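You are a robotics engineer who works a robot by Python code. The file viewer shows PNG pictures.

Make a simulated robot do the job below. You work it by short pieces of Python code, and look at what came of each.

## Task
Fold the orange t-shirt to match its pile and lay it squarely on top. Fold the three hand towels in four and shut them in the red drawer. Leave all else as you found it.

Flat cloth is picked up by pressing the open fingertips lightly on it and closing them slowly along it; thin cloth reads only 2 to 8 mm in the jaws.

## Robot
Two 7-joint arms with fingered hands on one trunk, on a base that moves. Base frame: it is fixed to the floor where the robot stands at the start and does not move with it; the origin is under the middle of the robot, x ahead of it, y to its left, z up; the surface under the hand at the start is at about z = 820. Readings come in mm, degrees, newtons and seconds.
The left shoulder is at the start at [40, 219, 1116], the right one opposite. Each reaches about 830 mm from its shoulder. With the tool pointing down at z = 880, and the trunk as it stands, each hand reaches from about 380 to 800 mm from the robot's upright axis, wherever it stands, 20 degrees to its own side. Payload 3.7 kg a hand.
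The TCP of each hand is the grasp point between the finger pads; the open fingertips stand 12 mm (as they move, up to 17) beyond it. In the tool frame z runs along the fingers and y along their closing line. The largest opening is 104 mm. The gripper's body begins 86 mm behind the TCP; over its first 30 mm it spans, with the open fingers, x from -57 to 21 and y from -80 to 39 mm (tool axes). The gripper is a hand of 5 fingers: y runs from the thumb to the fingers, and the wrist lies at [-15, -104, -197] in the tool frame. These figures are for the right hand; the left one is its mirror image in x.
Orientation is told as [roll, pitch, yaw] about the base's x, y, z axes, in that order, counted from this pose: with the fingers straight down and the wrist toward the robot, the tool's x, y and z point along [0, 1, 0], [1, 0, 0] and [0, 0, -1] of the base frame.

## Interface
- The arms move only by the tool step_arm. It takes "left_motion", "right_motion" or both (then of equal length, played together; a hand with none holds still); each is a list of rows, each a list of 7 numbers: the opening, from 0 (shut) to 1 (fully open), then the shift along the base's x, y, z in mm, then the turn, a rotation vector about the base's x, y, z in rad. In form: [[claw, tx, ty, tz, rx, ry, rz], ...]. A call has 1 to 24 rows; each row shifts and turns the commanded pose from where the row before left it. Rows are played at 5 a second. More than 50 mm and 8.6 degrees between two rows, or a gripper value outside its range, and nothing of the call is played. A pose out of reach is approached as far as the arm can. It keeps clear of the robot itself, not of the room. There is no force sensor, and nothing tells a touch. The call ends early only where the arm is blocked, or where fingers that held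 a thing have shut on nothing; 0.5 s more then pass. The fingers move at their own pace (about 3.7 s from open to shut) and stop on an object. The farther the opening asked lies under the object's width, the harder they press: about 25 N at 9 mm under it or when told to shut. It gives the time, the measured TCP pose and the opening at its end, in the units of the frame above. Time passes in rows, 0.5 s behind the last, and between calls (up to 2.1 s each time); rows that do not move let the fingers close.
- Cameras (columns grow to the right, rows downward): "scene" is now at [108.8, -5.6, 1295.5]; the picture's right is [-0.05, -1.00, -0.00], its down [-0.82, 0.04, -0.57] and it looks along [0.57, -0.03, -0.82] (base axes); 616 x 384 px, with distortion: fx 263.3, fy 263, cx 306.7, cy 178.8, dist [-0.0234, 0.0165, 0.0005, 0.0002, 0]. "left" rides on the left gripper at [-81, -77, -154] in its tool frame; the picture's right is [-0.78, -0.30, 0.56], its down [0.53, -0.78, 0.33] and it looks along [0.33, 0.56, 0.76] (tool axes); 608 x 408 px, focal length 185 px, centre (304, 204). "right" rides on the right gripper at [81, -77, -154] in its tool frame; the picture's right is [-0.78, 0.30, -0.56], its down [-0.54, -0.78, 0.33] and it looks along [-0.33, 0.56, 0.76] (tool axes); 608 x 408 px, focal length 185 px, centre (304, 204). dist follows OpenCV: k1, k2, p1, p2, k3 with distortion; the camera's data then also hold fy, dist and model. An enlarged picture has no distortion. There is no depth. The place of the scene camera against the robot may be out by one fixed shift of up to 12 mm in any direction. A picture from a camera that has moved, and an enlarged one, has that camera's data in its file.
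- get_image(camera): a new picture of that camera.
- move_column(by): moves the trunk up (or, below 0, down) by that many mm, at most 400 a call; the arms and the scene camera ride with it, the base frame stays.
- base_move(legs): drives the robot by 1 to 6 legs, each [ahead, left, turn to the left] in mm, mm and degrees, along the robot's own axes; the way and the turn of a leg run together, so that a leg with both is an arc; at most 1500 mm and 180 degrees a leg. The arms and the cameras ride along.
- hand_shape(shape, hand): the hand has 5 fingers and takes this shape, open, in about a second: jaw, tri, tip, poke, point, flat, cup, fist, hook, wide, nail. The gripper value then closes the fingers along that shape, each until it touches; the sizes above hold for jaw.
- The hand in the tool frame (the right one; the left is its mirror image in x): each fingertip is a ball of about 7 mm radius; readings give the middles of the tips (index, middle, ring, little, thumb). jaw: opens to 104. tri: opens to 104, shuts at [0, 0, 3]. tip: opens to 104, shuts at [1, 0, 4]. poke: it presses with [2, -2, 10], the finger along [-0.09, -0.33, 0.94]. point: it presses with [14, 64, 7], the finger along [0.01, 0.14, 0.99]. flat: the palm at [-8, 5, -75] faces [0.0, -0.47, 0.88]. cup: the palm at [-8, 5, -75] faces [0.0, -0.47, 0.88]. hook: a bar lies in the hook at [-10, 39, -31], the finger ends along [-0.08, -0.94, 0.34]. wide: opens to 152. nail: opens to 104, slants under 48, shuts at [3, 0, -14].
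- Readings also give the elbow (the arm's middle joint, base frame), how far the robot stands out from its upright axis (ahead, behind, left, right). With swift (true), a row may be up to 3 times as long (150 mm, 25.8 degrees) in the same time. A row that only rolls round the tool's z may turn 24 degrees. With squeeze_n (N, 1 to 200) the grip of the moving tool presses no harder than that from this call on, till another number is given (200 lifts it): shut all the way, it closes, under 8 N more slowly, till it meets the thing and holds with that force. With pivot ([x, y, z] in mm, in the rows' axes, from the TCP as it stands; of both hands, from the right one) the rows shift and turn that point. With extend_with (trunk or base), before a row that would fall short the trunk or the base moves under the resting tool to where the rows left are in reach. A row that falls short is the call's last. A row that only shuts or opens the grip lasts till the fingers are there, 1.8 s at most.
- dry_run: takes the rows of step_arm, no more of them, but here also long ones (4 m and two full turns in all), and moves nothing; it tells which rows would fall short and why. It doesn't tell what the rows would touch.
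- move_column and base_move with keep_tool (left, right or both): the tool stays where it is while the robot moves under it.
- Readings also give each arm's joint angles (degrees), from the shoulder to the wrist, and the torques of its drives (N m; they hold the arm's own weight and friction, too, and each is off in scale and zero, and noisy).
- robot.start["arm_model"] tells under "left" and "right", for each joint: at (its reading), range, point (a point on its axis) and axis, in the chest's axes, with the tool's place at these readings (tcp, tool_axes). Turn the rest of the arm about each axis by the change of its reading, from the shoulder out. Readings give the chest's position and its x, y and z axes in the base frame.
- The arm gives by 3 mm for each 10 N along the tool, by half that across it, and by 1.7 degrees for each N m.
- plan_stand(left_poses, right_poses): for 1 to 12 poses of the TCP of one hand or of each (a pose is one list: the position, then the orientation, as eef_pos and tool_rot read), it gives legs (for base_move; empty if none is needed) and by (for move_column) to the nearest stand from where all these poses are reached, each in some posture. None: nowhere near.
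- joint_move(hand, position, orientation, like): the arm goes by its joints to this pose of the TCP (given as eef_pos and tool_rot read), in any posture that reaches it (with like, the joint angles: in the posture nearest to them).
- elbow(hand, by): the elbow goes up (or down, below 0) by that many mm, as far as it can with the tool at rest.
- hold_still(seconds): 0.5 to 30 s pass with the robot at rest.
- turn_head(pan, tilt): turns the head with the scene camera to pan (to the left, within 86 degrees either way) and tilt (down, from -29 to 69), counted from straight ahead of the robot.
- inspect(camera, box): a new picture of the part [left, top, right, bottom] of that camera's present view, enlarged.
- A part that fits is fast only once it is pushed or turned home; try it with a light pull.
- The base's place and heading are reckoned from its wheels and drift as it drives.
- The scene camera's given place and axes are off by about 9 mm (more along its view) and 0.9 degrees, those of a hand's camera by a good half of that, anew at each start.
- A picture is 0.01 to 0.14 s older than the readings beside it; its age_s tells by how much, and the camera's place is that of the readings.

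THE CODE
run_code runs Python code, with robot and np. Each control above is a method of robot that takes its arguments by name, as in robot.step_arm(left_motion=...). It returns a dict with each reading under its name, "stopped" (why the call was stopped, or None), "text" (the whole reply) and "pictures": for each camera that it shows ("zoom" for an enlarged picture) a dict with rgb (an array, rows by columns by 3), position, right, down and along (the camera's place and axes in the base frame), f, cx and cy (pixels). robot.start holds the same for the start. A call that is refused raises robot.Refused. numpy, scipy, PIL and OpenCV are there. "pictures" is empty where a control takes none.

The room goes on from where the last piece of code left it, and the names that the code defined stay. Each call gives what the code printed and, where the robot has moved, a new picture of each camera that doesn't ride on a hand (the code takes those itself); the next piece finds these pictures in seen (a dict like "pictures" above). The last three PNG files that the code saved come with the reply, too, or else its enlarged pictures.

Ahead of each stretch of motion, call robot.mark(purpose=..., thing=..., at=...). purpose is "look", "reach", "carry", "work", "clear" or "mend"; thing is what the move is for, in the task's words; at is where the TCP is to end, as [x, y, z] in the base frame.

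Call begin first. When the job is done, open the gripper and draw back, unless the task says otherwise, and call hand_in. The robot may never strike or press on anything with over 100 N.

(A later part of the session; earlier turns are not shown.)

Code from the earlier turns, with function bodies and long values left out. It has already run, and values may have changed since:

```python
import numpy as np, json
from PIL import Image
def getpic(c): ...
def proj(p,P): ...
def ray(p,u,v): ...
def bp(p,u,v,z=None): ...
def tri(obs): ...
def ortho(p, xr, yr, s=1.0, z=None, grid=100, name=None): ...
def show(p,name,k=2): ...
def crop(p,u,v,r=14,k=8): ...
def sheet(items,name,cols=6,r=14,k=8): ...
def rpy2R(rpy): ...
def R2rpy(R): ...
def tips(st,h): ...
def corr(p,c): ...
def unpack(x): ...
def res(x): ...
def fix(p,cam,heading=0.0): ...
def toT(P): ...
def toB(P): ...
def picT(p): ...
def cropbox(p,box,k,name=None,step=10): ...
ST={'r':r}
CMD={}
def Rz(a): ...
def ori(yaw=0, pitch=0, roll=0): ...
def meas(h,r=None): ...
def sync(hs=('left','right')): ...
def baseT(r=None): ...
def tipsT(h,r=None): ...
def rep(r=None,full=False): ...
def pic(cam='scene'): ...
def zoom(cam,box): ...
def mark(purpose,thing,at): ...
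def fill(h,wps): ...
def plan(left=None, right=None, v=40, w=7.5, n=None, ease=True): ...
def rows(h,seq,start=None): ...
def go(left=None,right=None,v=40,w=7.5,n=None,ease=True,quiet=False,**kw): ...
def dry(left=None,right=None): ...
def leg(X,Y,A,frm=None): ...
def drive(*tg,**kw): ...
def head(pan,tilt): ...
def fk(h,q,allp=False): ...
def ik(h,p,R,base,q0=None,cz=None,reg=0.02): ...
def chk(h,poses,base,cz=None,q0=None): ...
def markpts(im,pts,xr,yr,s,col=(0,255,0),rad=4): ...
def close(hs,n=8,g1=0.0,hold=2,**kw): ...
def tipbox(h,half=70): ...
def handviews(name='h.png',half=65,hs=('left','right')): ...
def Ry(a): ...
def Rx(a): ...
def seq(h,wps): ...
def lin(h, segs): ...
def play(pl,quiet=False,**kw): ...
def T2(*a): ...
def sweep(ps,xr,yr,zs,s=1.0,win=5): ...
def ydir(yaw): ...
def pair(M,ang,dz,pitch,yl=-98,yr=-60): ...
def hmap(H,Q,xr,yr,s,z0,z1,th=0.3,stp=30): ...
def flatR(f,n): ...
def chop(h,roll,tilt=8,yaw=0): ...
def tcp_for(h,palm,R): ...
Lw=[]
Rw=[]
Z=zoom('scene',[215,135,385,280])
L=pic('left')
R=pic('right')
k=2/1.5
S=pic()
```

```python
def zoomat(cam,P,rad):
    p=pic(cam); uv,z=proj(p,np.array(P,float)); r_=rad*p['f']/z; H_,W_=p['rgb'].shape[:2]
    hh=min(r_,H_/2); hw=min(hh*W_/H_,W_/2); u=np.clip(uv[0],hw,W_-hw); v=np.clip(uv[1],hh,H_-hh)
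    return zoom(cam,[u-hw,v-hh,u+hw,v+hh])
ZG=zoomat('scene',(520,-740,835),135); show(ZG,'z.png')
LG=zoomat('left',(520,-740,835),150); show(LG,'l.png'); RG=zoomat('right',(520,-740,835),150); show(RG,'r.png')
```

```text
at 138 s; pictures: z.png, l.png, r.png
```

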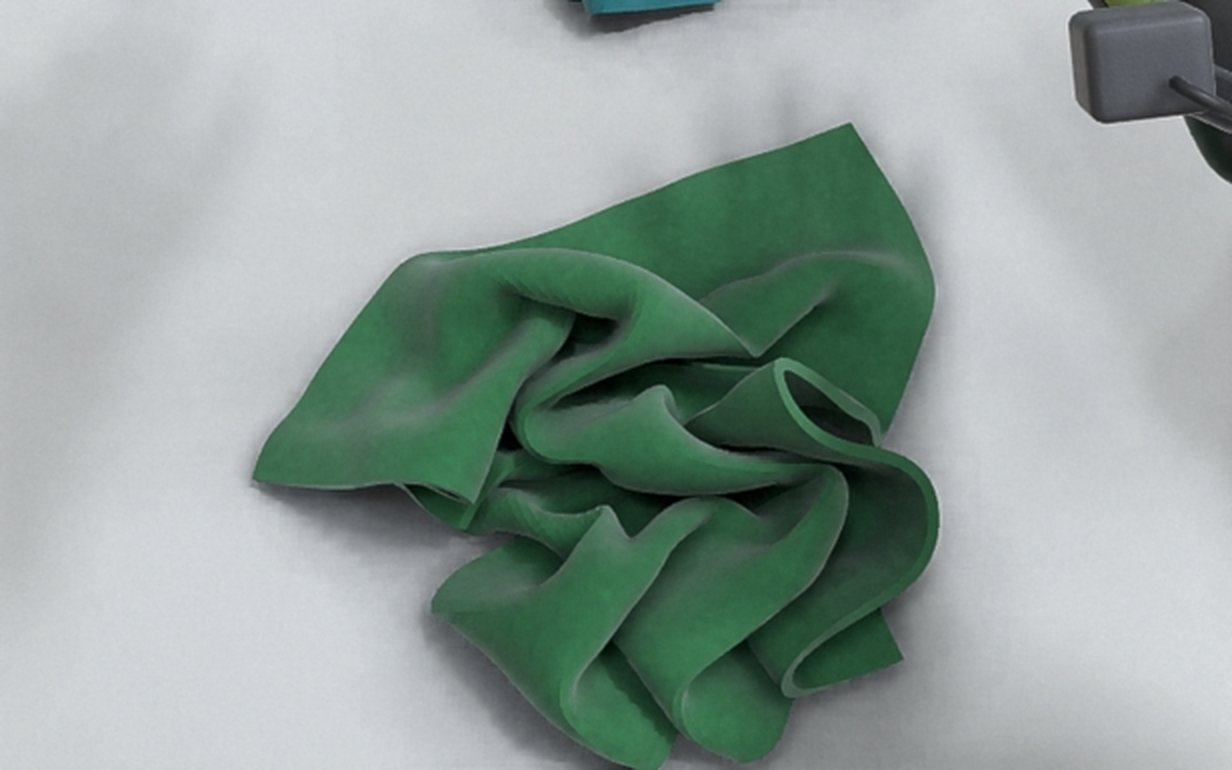

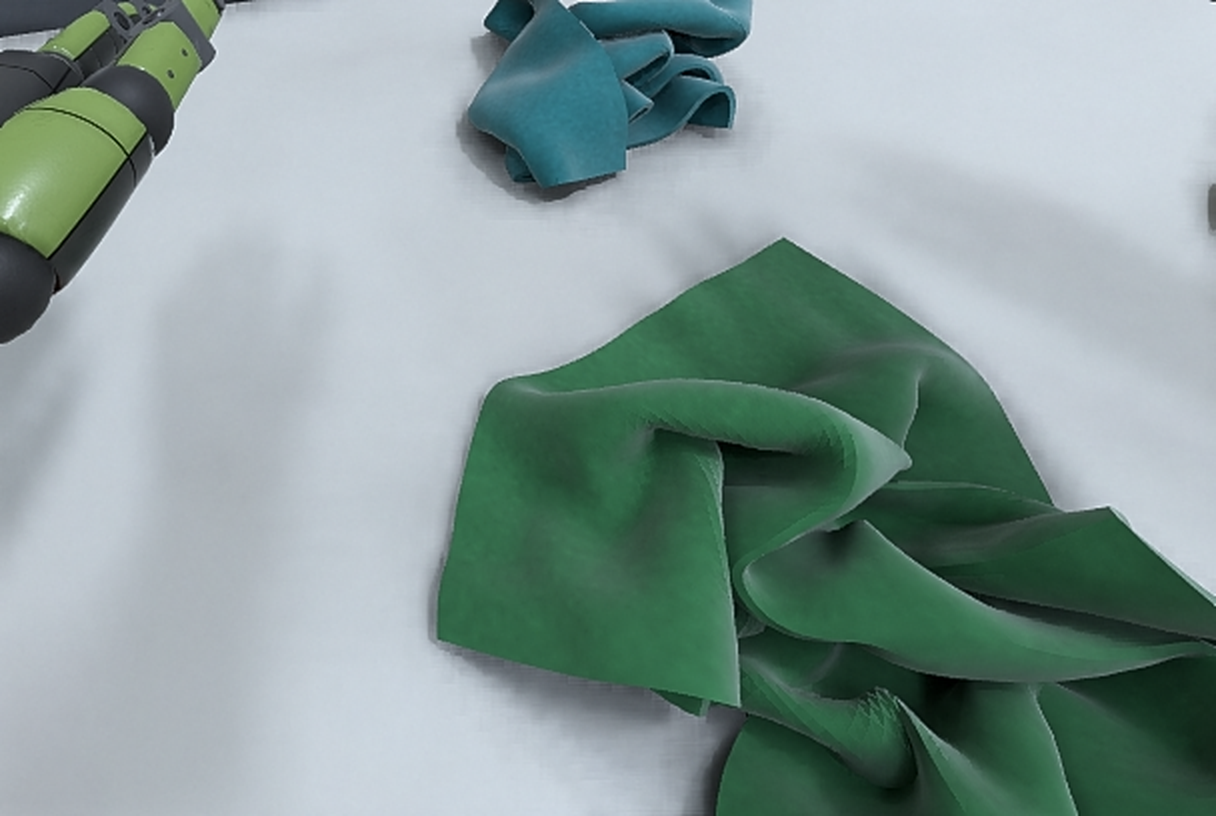

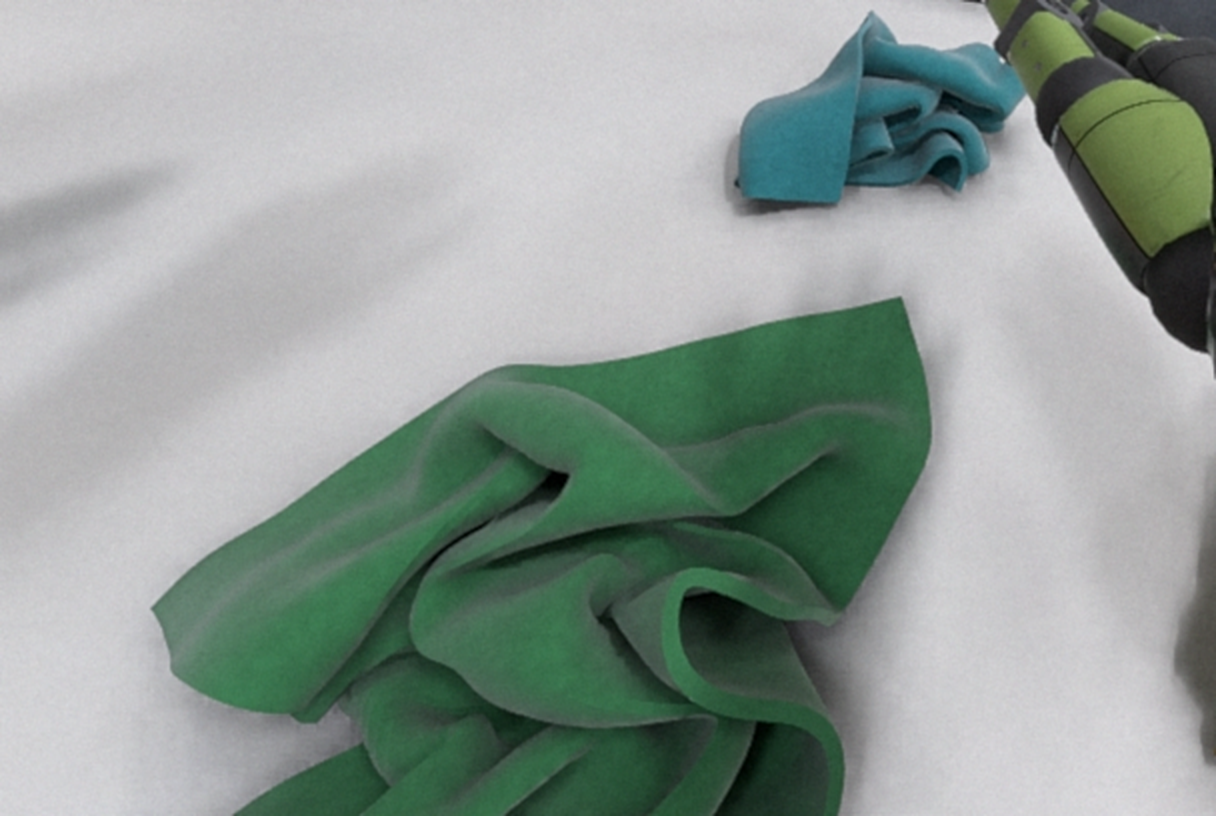

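```python
print('A',T2((ZG,253,480),(LG,438,638),(RG,152,608)),'B',T2((ZG,851,123),(LG,783,237),(RG,902,297)))
print('edge mid',T2((ZG,415,255),(LG,500,382),(RG,505,367)),'A side',T2((ZG,472,501),(LG,738,707),(RG,305,712)))
print('B side',T2((ZG,934,290),(LG,975,372),(RG,930,440)))
a=ortho(ZG,(380,680),(-890,-570),2.5,z=826,grid=50,name='o.png')
mark('reach','green hand towel: two corners',(500,-628,860))
ST['r']=robot.hand_shape(shape='jaw',hand='left'); ST['r']=robot.hand_shape(shape='jaw',hand='right'); sync(); rep()
```

```text
A (array([ 492., -612.,  823.]), array([1.7, 1.6, 0.9])) B (array([ 652., -836.,  826.]), array([1.6, 1.6, 1.4]))
edge mid (array([ 586., -664.,  826.]), array([1.5, 1.7, 0.7])) A side (array([ 468., -691.,  848.]), array([0.6, 0.5, 0.5]))
B side (array([ 572., -860.,  825.]), array([1.6, 0.6, 1.6]))
t 139.6 stopped: None base [  42.81 -718.33    0.3 ] chest z 1228.9
  left T [ 561.8 -561.2  950.5] rpy [-31.3 -16.3  14.4] err [0. 0. 0.] w 104.0 tipz [968.2 958.3 952.8 960.8 931. ] elb [ 236. -241. 1126.]
  right T [ 563.3 -858.9  951.8] rpy [ 31.3 -16.3 -13.7] err [0. 0. 0.] w 97.9 tipz [969.9 960.5 956.4 963.1 937.7] elb [  246. -1188.  1119.]
at 140 s; pictures: scene, o.png
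```

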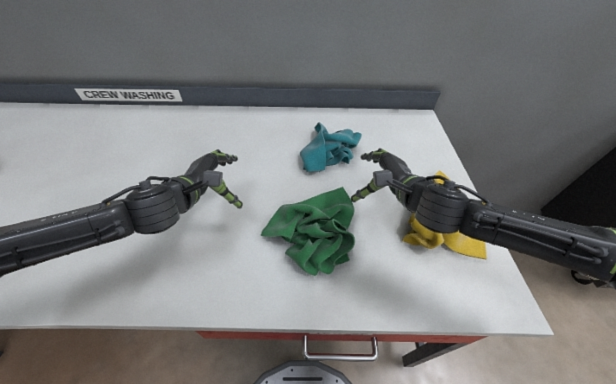

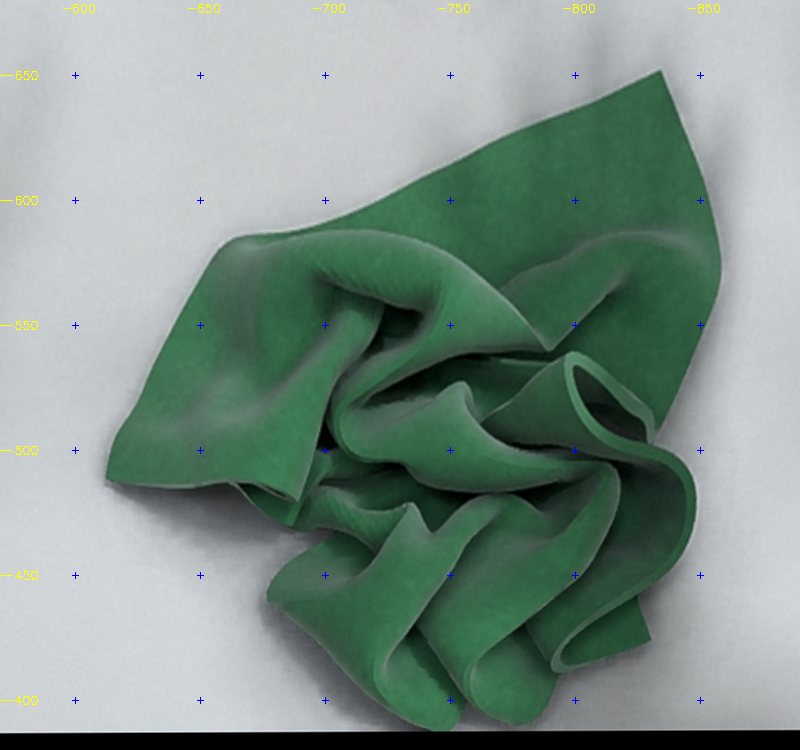

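```python
go(left=[((520,-620,905),ori(22,-4),0.4),((509,-644,858),ori(25,-1),0.37)],right=[((605,-835,905),ori(50,-4),0.4),((620,-821,850),ori(65,-1),0.37)],v=30,w=6.5,n=14)
def under(hs=('left','right'),z=824,r=90,s=3.3,name='o2.png'):
    ims=[]
    for h in hs:
        p=meas(h)[0]; xr=(p[0]-r,p[0]+r); yr=(p[1]-r,p[1]+r); Zc=zoom(h,tipbox(h,110))
        ims.append(markpts(ortho(Zc,xr,yr,s,z=z,grid=25),tipsT(h),xr,yr,s,col=(255,0,255),rad=int(7*s))[:int(2*r*s)-1,:int(2*r*s)-1])
    Image.fromarray(np.hstack(ims)).save(name)
under()
```

```text
t 143.5 stopped: None base [  42.81 -718.33    0.3 ] chest z 1228.9
  left T [ 509.7 -644.4  857.7] rpy [ 0.1 -1.  24.9] err [ 0.7 -0.4 -0.3] w 38.9 tipz [854.1 853.9 858.  869.6 854. ] elb [ 341. -390. 1080.]
  right T [ 619.6 -821.   849.8] rpy [ 0.  -1.2 64.7] err [-0.4 -0.  -0.2] w 39.4 tipz [846.8 846.3 851.  862.6 846.2] elb [  360. -1079.  1159.]
at 143 s; pictures: scene, o2.png
```

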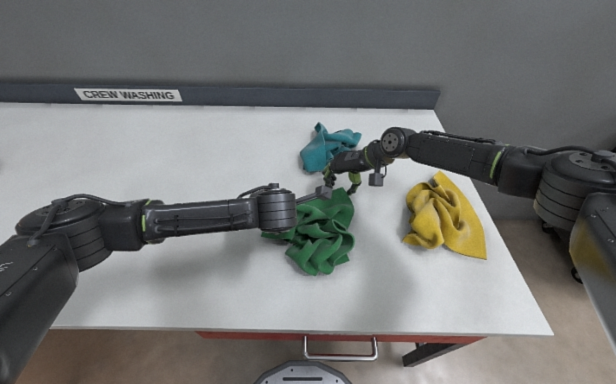

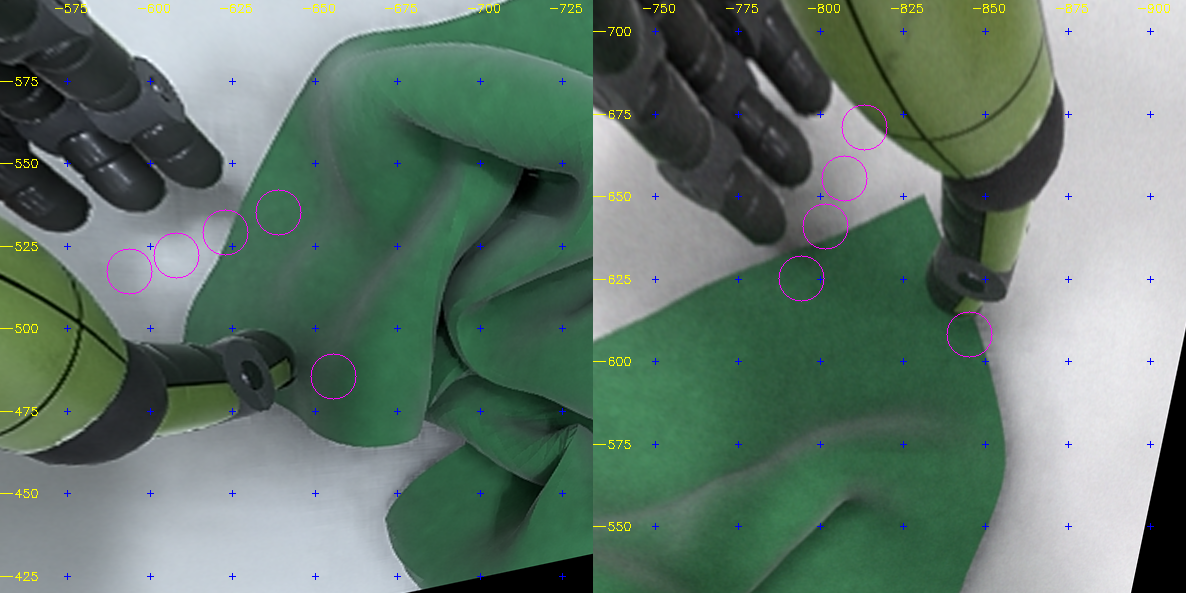

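```python
go(left=[((507,-641,830.5),)],right=[((618,-818,829),)],n=3,quiet=True); rep(full=True)
e=[meas(h)[0][2]-CMD[h][0][2] for h in ('left','right')]; print(e)
if min(e)>1.2:
    mark('work','green hand towel: pinch corners',(507,-641,831))
    close(['left','right'],n=9,hold=3,squeeze_n=14); rep(full=True)
_=handviews(half=50)
```

```text
t 144.5 stopped: None base [  42.81 -718.33    0.3 ] chest z 1229.2
  left T [ 508.8 -642.4  835.6] rpy [-0.2 -1.  24.9] err [ 1.8 -1.4  5.1] w 39.4 tipz [832.1 831.7 835.8 847.3 831.9] elb [ 335. -389. 1070.]
    q [57.7, 23.4, -89.3, 102.2, 21.5, -94.5, 105.2] tq [10.81, 0.79, 3.04, 0.66, -0.07, 0.08, -0.06] tips [[-5.6, 25.8, 4.0], [11.6, 26.9, 4.3], [27.9, 26.9, 0.2], [43.0, 28.8, -11.3], [0.2, -26.2, 3.2]]
  right T [ 618.4 -818.2  831.7] rpy [ 0.  -1.2 65.1] err [ 0.4 -0.2  2.7] w 39.8 tipz [828.7 828.2 832.9 844.5 828.1] elb [  361. -1070.  1148.]
    q [74.5, 28.6, -102.8, 63.7, 116.1, -34.7, -47.5] tq [15.28, -0.38, 3.38, 0.68, 0.2, 0.13, 0.06] tips [[6.2, 26.7, 3.6], [-11.1, 26.9, 4.1], [-26.7, 27.9, -0.6], [-43.1, 29.4, -12.2], [-0.8, -27.8, 3.0]]
[np.float64(5.100000000000023), np.float64(2.7000000000000455)]
t 148.1 stopped: None base [  42.81 -718.33    0.3 ] chest z 1228.8
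  left T [ 509.6 -641.6  834.1] rpy [-0.3 -1.4 25. ] err [ 2.6 -0.6  3.6] w 12.6 tipz [831.4 831.4 833.6 846.3 833.1] elb [ 334. -390. 1069.]
    q [57.6, 23.3, -89.5, 102.1, 21.0, -94.5, 105.4] tq [9.99, 0.05, 3.11, 1.42, 0.21, 0.05, -0.06] tips [[-6.5, 12.9, 3.1], [10.4, 12.3, 2.9], [27.8, 9.9, 0.6], [42.5, 11.0, -12.2], [0.4, -5.9, 0.9]]
  right T [ 618.1 -817.9  830.8] rpy [ 0.1 -1.3 65.2] err [0.1 0.1 1.8] w 6.4 tipz [828.3 829.1 830.7 842.9 831.5] elb [  361. -1071.  1148.]
    q [74.4, 28.7, -102.7, 63.8, 116.1, -34.6, -47.6] tq [15.77, 1.26, 3.58, 0.2, 0.02, 0.28, -0.02] tips [[5.6, 8.7, 2.7], [-11.1, 8.3, 1.9], [-27.6, 6.5, 0.2], [-42.8, 9.3, -12.0], [0.1, 0.9, -0.7]]
at 148 s; pictures: scene, h.png
```

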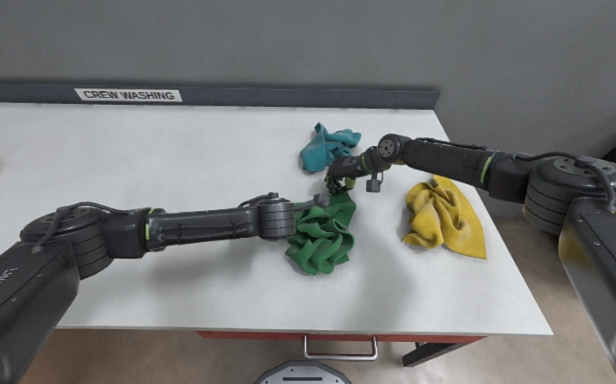

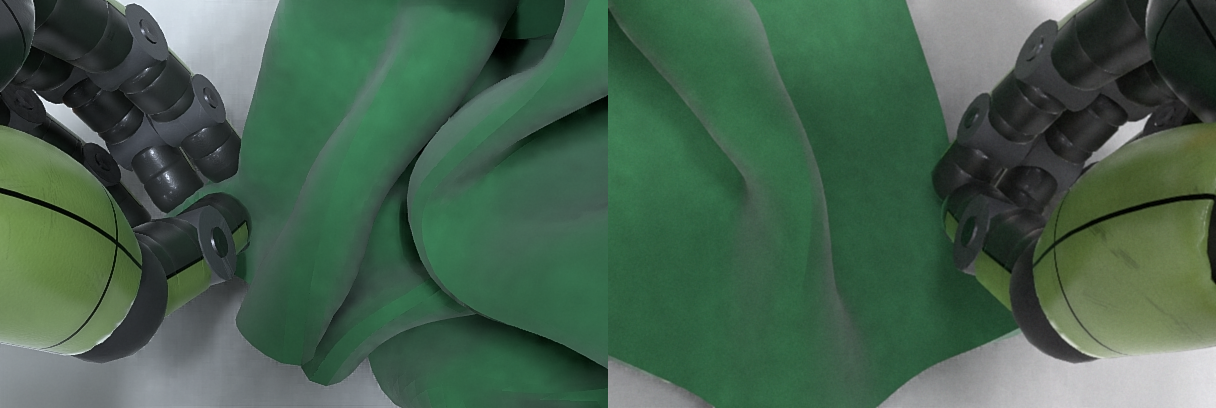

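```python
mark('work','green hand towel: lift and shake out',(560,-600,1380))
play({'left':lin('left',[((508,-641,836),None,None,1),((509,-641,868),None,None,4)]),'right':lin('right',[((618,-818,834),None,None,1),((617,-817,864),None,None,4)])},quiet=True); rep(full=True)
_=handviews(half=70)
```

```text
NOTE {'stopped in row 5 (right hand)': 'the held thing left the tool; the commanded pose is now the measured one'}
STOPPED stopped in row 5 (right hand): the held thing left the tool; the commanded pose is now the measured one | chunk 0 of 5
t 149.4 stopped: stopped in row 5 (right hand): the held thing left the tool; the commanded pose is now the measured one base [  42.81 -718.33    0.3 ] chest z 1228.7
  left T [ 510.  -641.4  863.6] rpy [ 0.  -1.  24.9] err [ 1.  -0.4 -4.4] w 12.4 tipz [860.7 862.1 863.2 876.  862.6] elb [ 342. -386. 1083.]
  right T [ 617.7 -817.7  859.4] rpy [ 0.1 -1.1 65.1] err [ 0.7 -0.7 -4.6] w 0.0 tipz [855.7 856.5 859.4 871.7 857.5] elb [  361. -1080.  1167.]
t 149.4 stopped: stopped in row 5 (right hand): the held thing left the tool; the commanded pose is now the measured one base [  42.81 -718.33    0.3 ] chest z 1228.7
  left T [ 510.  -641.4  863.6] rpy [ 0.  -1.  24.9] err [0. 0. 0.] w 12.4 tipz [860.7 862.1 863.2 876.  862.6] elb [ 342. -386. 1083.]
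    q [60.5, 24.0, -88.0, 105.5, 24.5, -97.9, 104.5] tq [14.0, -0.04, 5.59, 1.89, -0.84, -0.21, 0.0] tips [[-6.5, 12.9, 3.1], [10.5, 11.6, 1.7], [27.8, 9.9, 0.6], [42.5, 11.0, -12.2], [0.4, -5.9, 0.9]]
  right T [ 617.7 -817.7  859.4] rpy [ 0.1 -1.1 65.1] err [0. 0. 0.] w 0.0 tipz [855.7 856.5 859.4 871.7 857.5] elb [  361. -1080.  1167.]
    q [78.1, 30.6, -103.4, 68.3, 114.2, -35.8, -42.8] tq [18.13, 0.72, 5.78, 0.96, 0.32, 0.43, 0.01] tips [[6.4, 7.3, 3.9], [-11.3, 5.7, 3.0], [-27.0, 4.7, 0.0], [-43.0, 5.0, -12.3], [-0.9, -1.9, 1.9]]
at 149 s; pictures: scene, h.png
```

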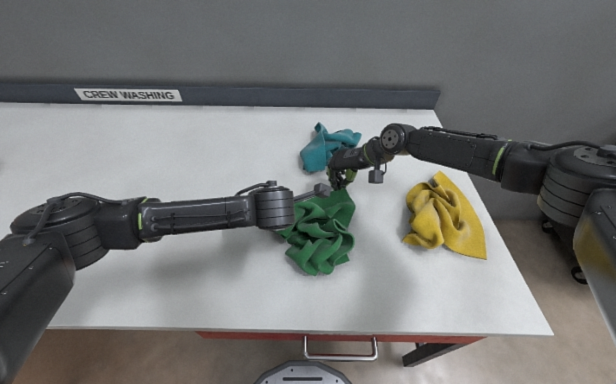

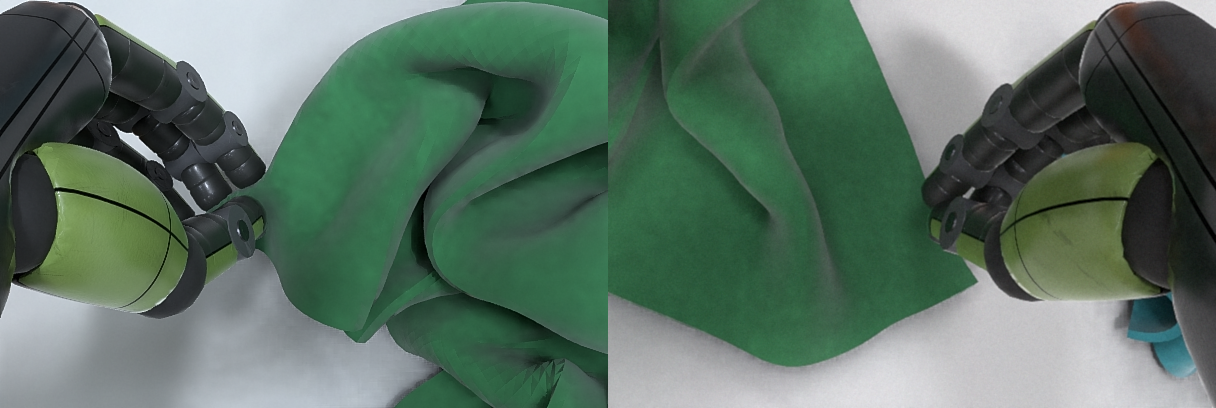

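```python
under(hs=('right',),r=120,s=3.3)
ZY=zoomat('scene',(560,-1080,835),150); show(ZY,'z.png')
```

```text
at 149 s; pictures: o2.png, z.png
```

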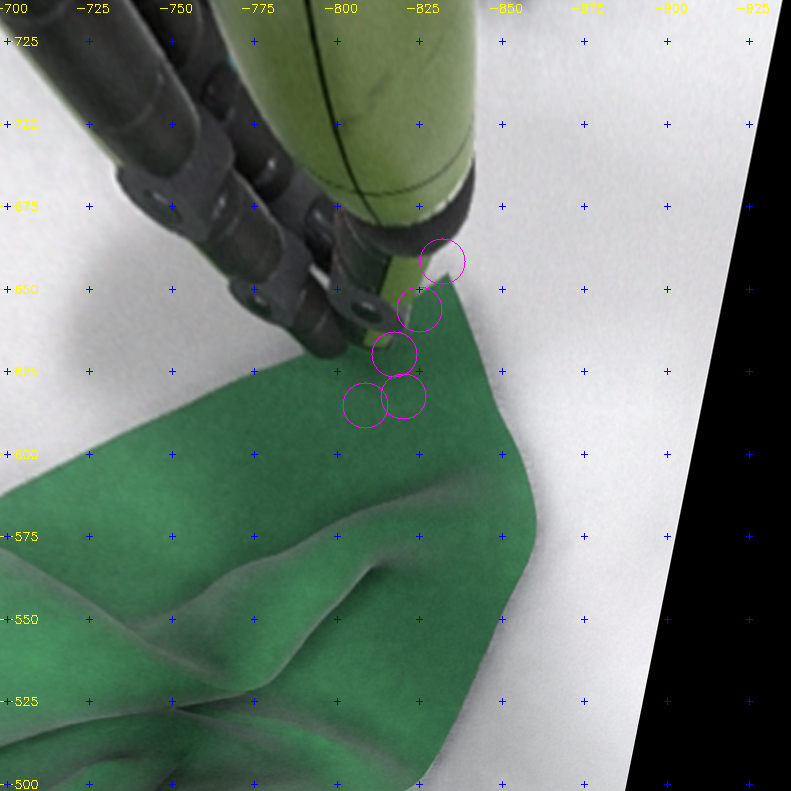

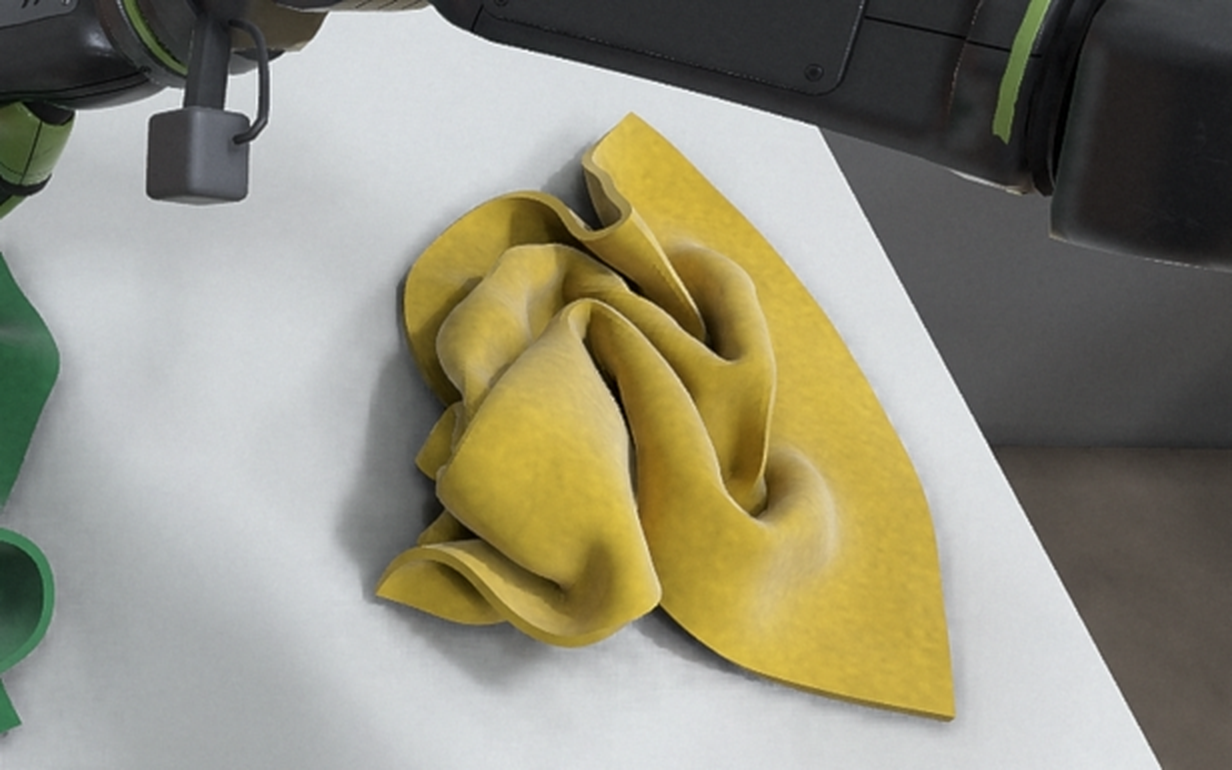

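```python
mark('mend','green hand towel: pinch the far corner again',(606,-814,829))
play({'right':lin('right',[((608,-814,850),ori(65,-1),0.56,9),((606,-814,828),None,None,3)])},quiet=True,squeeze_n=20); rep(full=True)
a=zoom('right',tipbox('right',60))
play({'right':lin('right',[(None,None,0.25,7)])},quiet=True)
b=zoom('right',tipbox('right',60)); rep(full=True)
Image.fromarray(np.hstack([a['rgb'],b['rgb']])).save('h.png')
```

```text
t 152.3 stopped: None base [  42.81 -718.33    0.3 ] chest z 1228.9
  left T [ 509.6 -641.   863.6] rpy [ 0.  -1.  24.9] err [-0.4  0.3  0. ] w 12.4 tipz [860.7 862.1 863.2 876.  862.6] elb [ 342. -387. 1083.]
    q [60.5, 23.9, -88.0, 105.3, 24.5, -97.9, 104.5] tq [13.9, -0.25, 5.52, 1.96, -0.84, -0.05, 0.02] tips [[-6.5, 12.9, 3.1], [10.5, 11.6, 1.7], [27.8, 9.9, 0.6], [42.5, 11.0, -12.2], [0.4, -5.9, 0.9]]
  right T [ 605.9 -813.   831.6] rpy [-0.  -1.1 65.1] err [-0.1  1.   3.6] w 57.1 tipz [828.7 828.8 832.4 844.3 827.8] elb [  359. -1078.  1151.]
    q [74.9, 30.1, -103.5, 68.4, 112.1, -33.0, -42.5] tq [14.75, -0.01, 3.03, 0.64, 0.13, 0.16, 0.02] tips [[6.3, 36.2, 3.6], [-11.0, 36.2, 3.5], [-28.0, 36.9, -0.1], [-42.1, 39.5, -11.9], [0.0, -38.2, 3.1]]
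t 155.5 stopped: None base [  42.81 -718.33    0.3 ] chest z 1228.8
  left T [ 510.  -641.2  863.4] rpy [ 0.  -1.  24.9] err [-0.   0.2 -0.2] w 11.8 tipz [860.5 861.9 863.  875.8 863.6] elb [ 342. -387. 1083.]
    q [60.5, 23.9, -88.0, 105.4, 24.5, -97.9, 104.5] tq [14.29, 0.01, 5.26, 1.88, -0.84, -0.24, 0.02] tips [[-6.5, 12.9, 3.1], [10.5, 11.6, 1.7], [27.8, 9.9, 0.6], [42.5, 11.0, -12.2], [0.0, -3.5, -0.3]]
  right T [ 606.  -812.3  830.3] rpy [ 0.1 -1.3 65.2] err [-0.   1.7  2.3] w 22.6 tipz [827.7 827.  831.1 842.6 829.8] elb [  358. -1078.  1149.]
    q [74.6, 30.1, -103.3, 68.4, 112.3, -32.9, -43.0] tq [15.74, 1.29, 4.2, 0.15, 0.12, 0.19, -0.08] tips [[5.1, 15.8, 3.0], [-10.9, 16.8, 3.7], [-28.5, 14.2, -0.5], [-42.8, 16.9, -12.0], [1.1, -9.1, 0.3]]
at 155 s; pictures: scene, h.png
```

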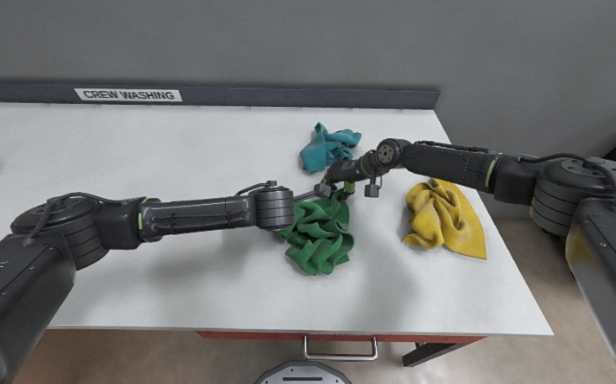

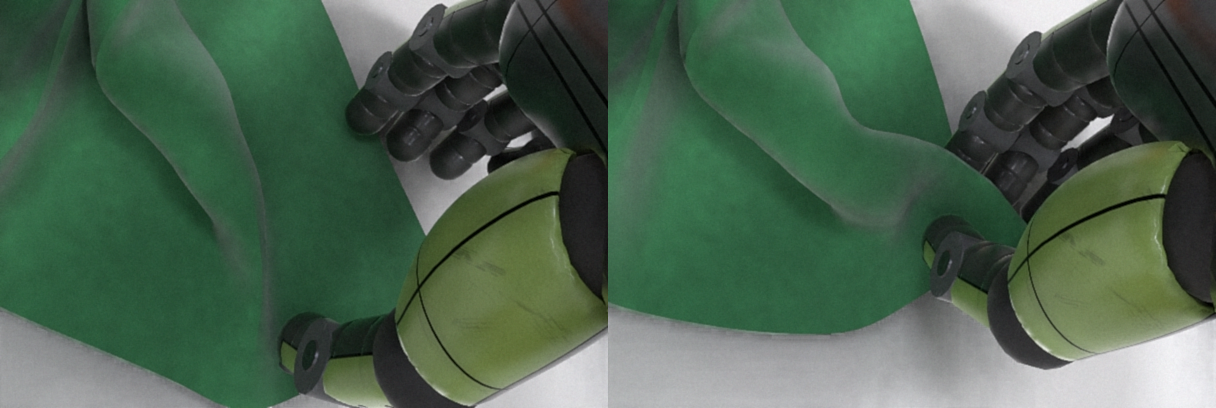

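```python
play({'right':lin('right',[(None,None,0.0,3),(None,None,0.0,2)])},quiet=True,squeeze_n=13); rep()
mark('work','green hand towel: lift and shake out',(560,-600,1380))
ok=go(left=[((510,-640,875),),((520,-625,960),ori(18,-5))],right=[((605,-815,865),),((598,-835,960),ori(52,-5))],v=28,squeeze_n=12)
_=handviews(half=120)
```

```text
t 157.4 stopped: None base [  42.81 -718.33    0.3 ] chest z 1228.8
  left T [ 509.9 -641.3  863.4] rpy [ 0.  -1.  24.9] err [-0.1  0.1 -0.2] w 11.6 tipz [860.5 861.9 864.3 876.1 863.6] elb [ 342. -387. 1083.]
  right T [ 606.4 -812.6  830.8] rpy [ 0.1 -1.4 65.1] err [0.4 1.4 2.8] w 11.3 tipz [827.8 828.  831.  842.8 829.6] elb [  358. -1078.  1150.]
t 160.0 stopped: None base [  42.81 -718.33    0.3 ] chest z 1228.9
  left T [ 520.  -625.1  959.8] rpy [ 0.  -4.6 18.2] err [ 0.  -0.1 -0.2] w 4.0 tipz [955.9 957.8 960.8 972.  958.1] elb [ 350. -358. 1131.]
  right T [ 597.8 -834.5  960.5] rpy [ 0.3 -5.1 52. ] err [-0.2  0.5  0.5] w 8.9 tipz [957.4 957.5 959.9 972.3 958.8] elb [  334. -1132.  1250.]
at 160 s; pictures: scene, h.png
```

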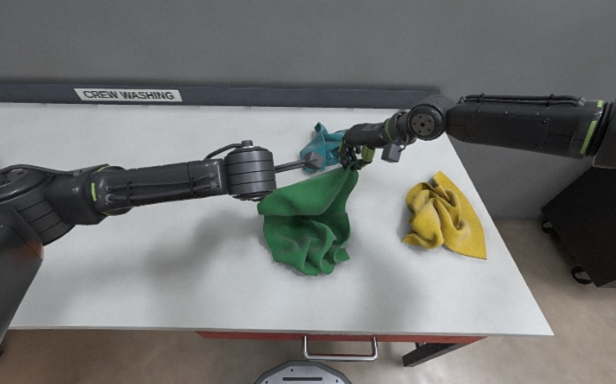

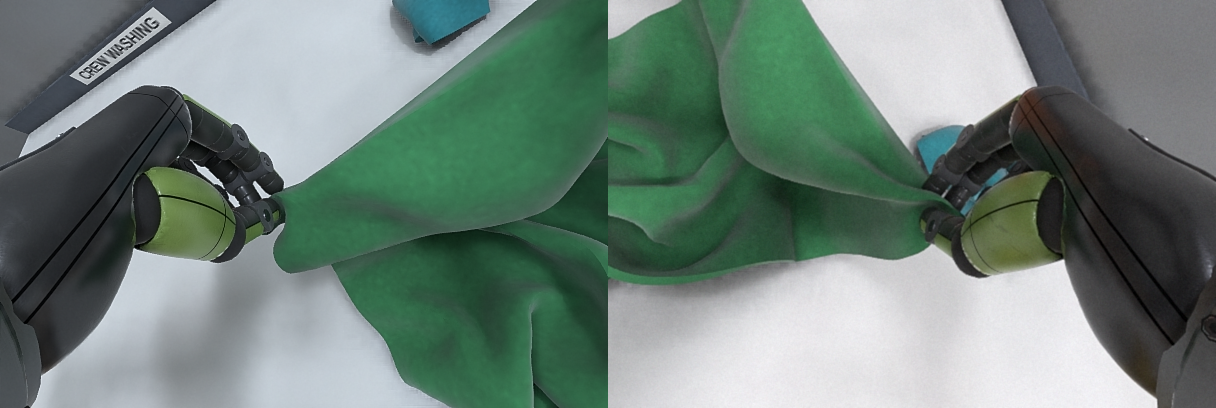

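```python
rep(full=True); _=handviews(half=35)
Z=zoom('scene',[235,130,385,285]); show(Z,'z.png')
```

```text
t 160.0 stopped: None base [  42.81 -718.33    0.3 ] chest z 1228.9
  left T [ 520.  -625.1  959.8] rpy [ 0.  -4.6 18.2] err [ 0.  -0.1 -0.2] w 4.0 tipz [955.9 957.8 960.8 972.  958.1] elb [ 350. -358. 1131.]
    q [69.4, 29.4, -83.0, 116.0, 30.8, -101.9, 96.4] tq [14.0, 0.28, 5.81, 0.77, -0.93, -0.26, 0.05] tips [[-7.0, 12.7, 4.9], [11.2, 7.7, 2.6], [28.2, 4.5, -0.6], [43.5, 7.6, -11.6], [1.0, -3.0, 1.5]]
  right T [ 597.8 -834.5  960.5] rpy [ 0.3 -5.1 52. ] err [-0.2  0.5  0.5] w 8.9 tipz [957.4 957.5 959.9 972.3 958.8] elb [  334. -1132.  1250.]
    q [96.5, 41.5, -114.5, 91.5, 100.2, -27.8, -7.6] tq [16.33, -0.42, 6.08, -0.27, 0.05, 0.75, 0.02] tips [[6.3, 11.9, 4.2], [-10.9, 10.8, 3.9], [-28.1, 6.9, 1.1], [-41.9, 8.5, -11.3], [0.1, -5.4, 1.2]]
at 160 s; pictures: h.png, z.png
```

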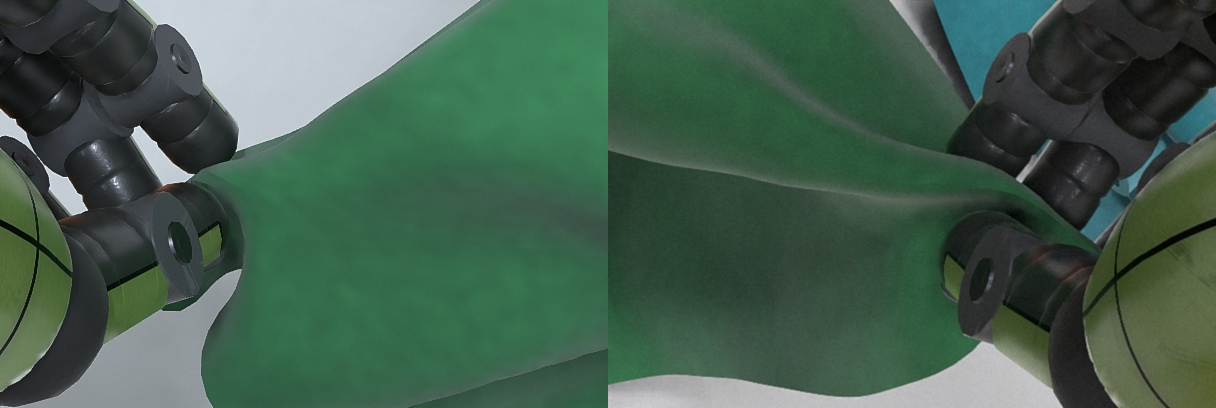

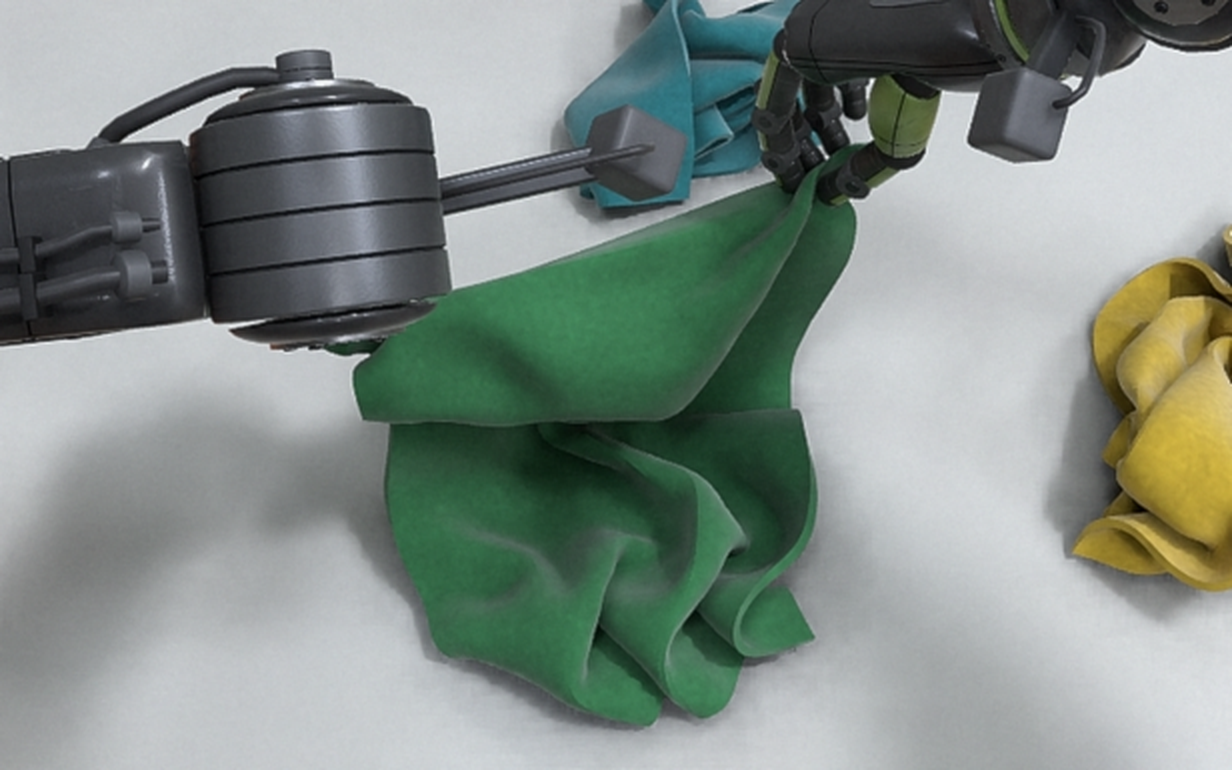

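```python
for pt in (-15,-25):
    Lw=[((535,-615,1060),ori(8,-8)),((560,-606,1200),ori(0,-14)),((580,-606,1335),ori(-2,pt))]
    Rw=[((580,-822,1060),ori(42,-8)),((572,-818,1200),ori(34,-14)),((580,-818,1335),ori(32,pt))]
    r_=robot.dry_run(**{h+'_motion':rows(h,fill(h,x)[1:]) for h,x in (('left',Lw),('right',Rw))}); print(pt,r_['text'][:250])
    chk('left',Lw,baseT());chk('right',Rw,baseT())
```

```text
-15 every row is in reach
left fingertips at the last pose, as now bent (base frame): [[745.0, -416.0, 1334.0], [735.0, -400.0, 1335.0], [727.0, -384.0, 1336.0], [723.0, -370.0, 1349.0], [727.0, -412.0, 1333.0]]
right fingertips at the last pose, as now 
   left [ 535 -615 1060] err 0.0 [ 79.  34. -76. 119.  40. -99.  83.] elb [ 349. -335. 1183.]
   left [ 560 -606 1200] err 0.0 [ 92.  35. -66. 114.  52. -98.  67.] elb [ 348. -329. 1249.]
   left [ 580 -606 1335] err 0.0 [ 107.   28.  -60.   94.   60. -101.   53.] elb [ 352. -363. 1322.]
   right [ 580 -822 1060] err 0.0 [ 108.   45. -113.  104.   84.  -35.   23.] elb [  310. -1146.  1298.]
   right [ 572 -818 1200] err 0.0 [ 123.   46. -107.  107.   88.  -46.   34.] elb [  281. -1151.  1352.]
   right [ 580 -818 1335] err 0.0 [131.  40. -98.  90. 103. -60.  24.] elb [  278. -1122.  1397.]
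-25 every row is in reach
left fingertips at the last pose, as now bent (base frame): [[745.0, -416.0, 1336.0], [735.0, -400.0, 1337.0], [727.0, -384.0, 1337.0], [721.0, -370.0, 1349.0], [727.0, -412.0, 1333.0]]
right fingertips at the last pose, as now 
   left [ 535 -615 1060] err 0.0 [ 79.  34. -76. 119.  40. -99.  83.] elb [ 349. -335. 1183.]
   left [ 560 -606 1200] err 0.0 [ 92.  35. -66. 114.  52. -98.  67.] elb [ 348. -329. 1249.]
   left [ 580 -606 1335] err 0.0 [105.  32. -61. 103.  53. -96.  58.] elb [ 346. -345. 1309.]
   right [ 580 -822 1060] err 0.0 [ 108.   45. -113.  104.   84.  -35.   23.] elb [  310. -1146.  1298.]
   right [ 572 -818 1200] err 0.0 [ 123.   46. -107.  107.   88.  -46.   34.] elb [  281. -1151.  1352.]
   right [ 580 -818 1335] err 0.0 [ 131.   46. -100.   99.   94.  -49.   31.] elb [  263. -1147.  1383.]
at 160 s; pictures: scene
```

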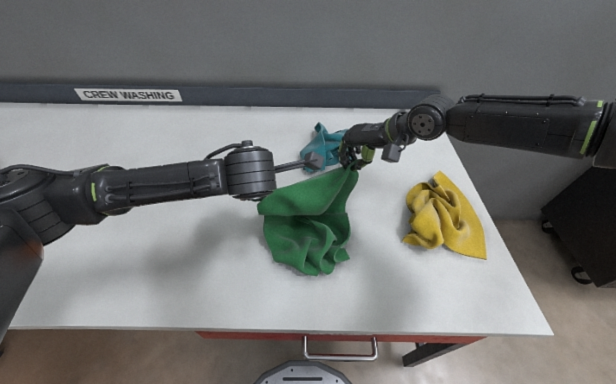

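```python
Lw=[((535,-617,1060),ori(8,-8)),((560,-606,1200),ori(0,-12)),((580,-606,1335),ori(-2,-16))]
Rw=[((578,-822,1060),ori(42,-8)),((570,-817,1200),ori(33,-12)),((580,-818,1335),ori(28,-16))]
ok=go(left=Lw,right=Rw,v=34)
_=handviews(half=150); S=pic(); show(S,'s.png')
```

```text
t 163.7 stopped: None base [  42.81 -718.33    0.3 ] chest z 1228.3
  left T [ 579.5 -605.4 1334.5] rpy [  0.2 -16.3  -2. ] err [-0.5  0.6 -0.5] w 1.3 tipz [1333.5 1333.1 1334.7 1347.7 1333.4] elb [ 353. -359. 1321.]
  right T [ 579.8 -817.4 1334.8] rpy [  0.1 -16.   27.8] err [-0.2  0.6 -0.2] w 8.9 tipz [1334.1 1334.  1335.6 1347.9 1331.6] elb [  268. -1120.  1413.]
at 164 s; pictures: scene, h.png, s.png
```

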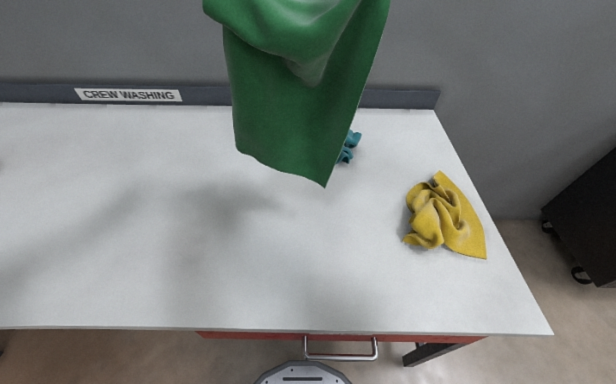

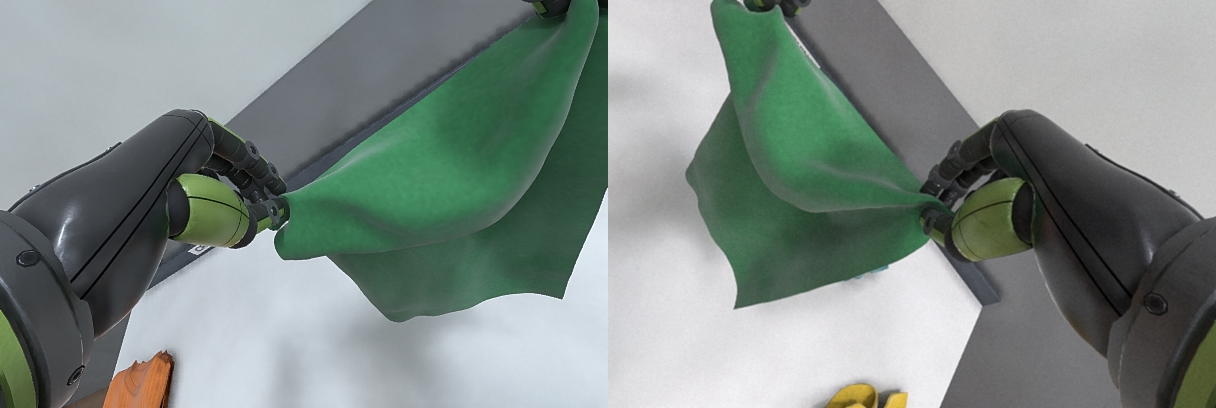

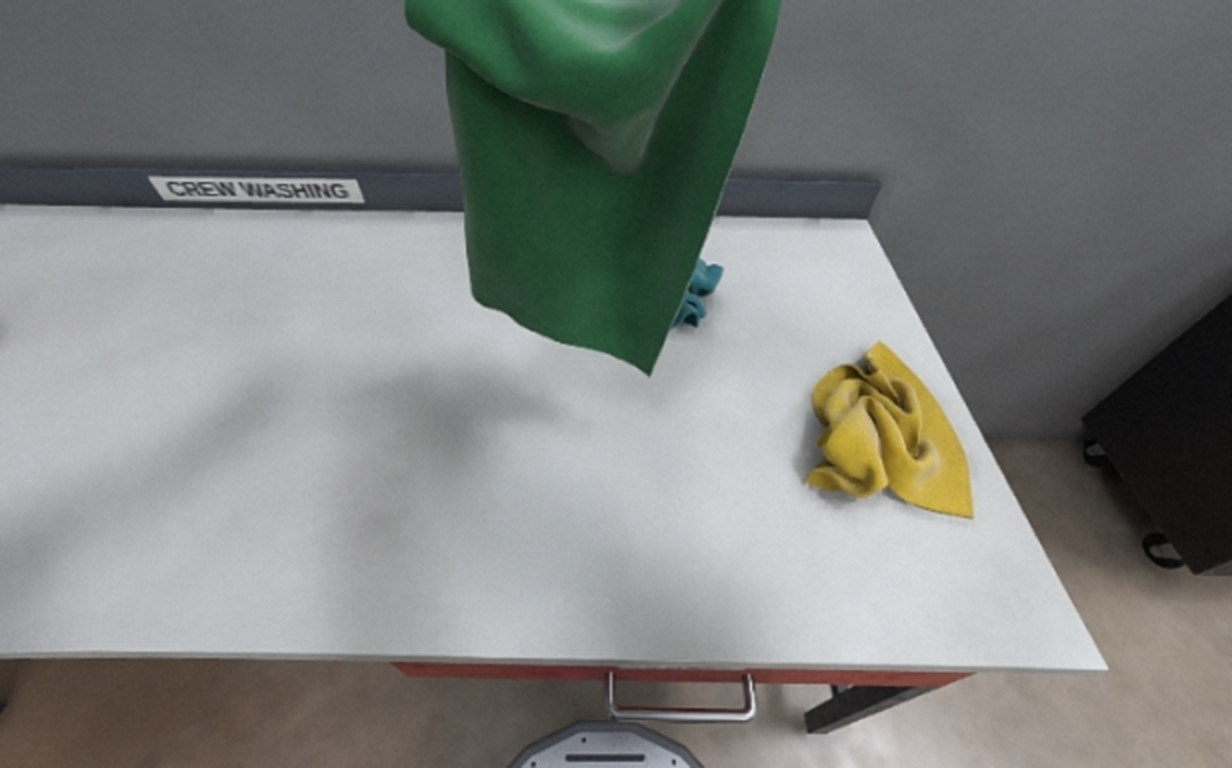

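```python
head(0,28)
Z=zoom('scene',[150,30,470,310]); show(Z,'z.png')
L=zoom('left',[290,130,608,408]); show(L,'l.png'); R=zoom('right',[60,80,380,380]); show(R,'r.png'); rep(full=True)
```

```text
t 167.4 stopped: None base [  42.81 -718.33    0.3 ] chest z 1228.3
  left T [ 579.4 -605.9 1334.4] rpy [  0.2 -16.3  -2. ] err [-0.6  0.1 -0.6] w 1.3 tipz [1333.4 1333.  1334.6 1347.6 1333.3] elb [ 353. -360. 1322.]
    q [106.8, 28.7, -59.7, 95.6, 59.9, -100.7, 53.6] tq [15.24, -0.32, 5.32, -1.38, -0.91, 0.68, 0.06] tips [[-6.6, 14.3, 5.2], [10.9, 6.4, 3.4], [27.8, 2.0, 0.5], [42.4, 6.3, -11.8], [-0.3, -1.7, 0.7]]
  right T [ 579.9 -817.5 1334.7] rpy [  0.1 -15.9  27.8] err [-0.1  0.5 -0.3] w 8.9 tipz [1333.9 1333.9 1335.5 1347.8 1331.5] elb [  268. -1120.  1413.]
    q [136.5, 38.9, -104.3, 92.4, 101.7, -56.8, 30.5] tq [13.43, -2.63, 5.2, -3.08, -0.36, 0.75, 0.04] tips [[6.3, 11.9, 4.2], [-10.9, 10.8, 3.9], [-28.1, 6.9, 1.1], [-41.9, 8.5, -11.3], [-0.9, -6.0, 1.6]]
at 168 s; pictures: scene, z.png, l.png, r.png
```

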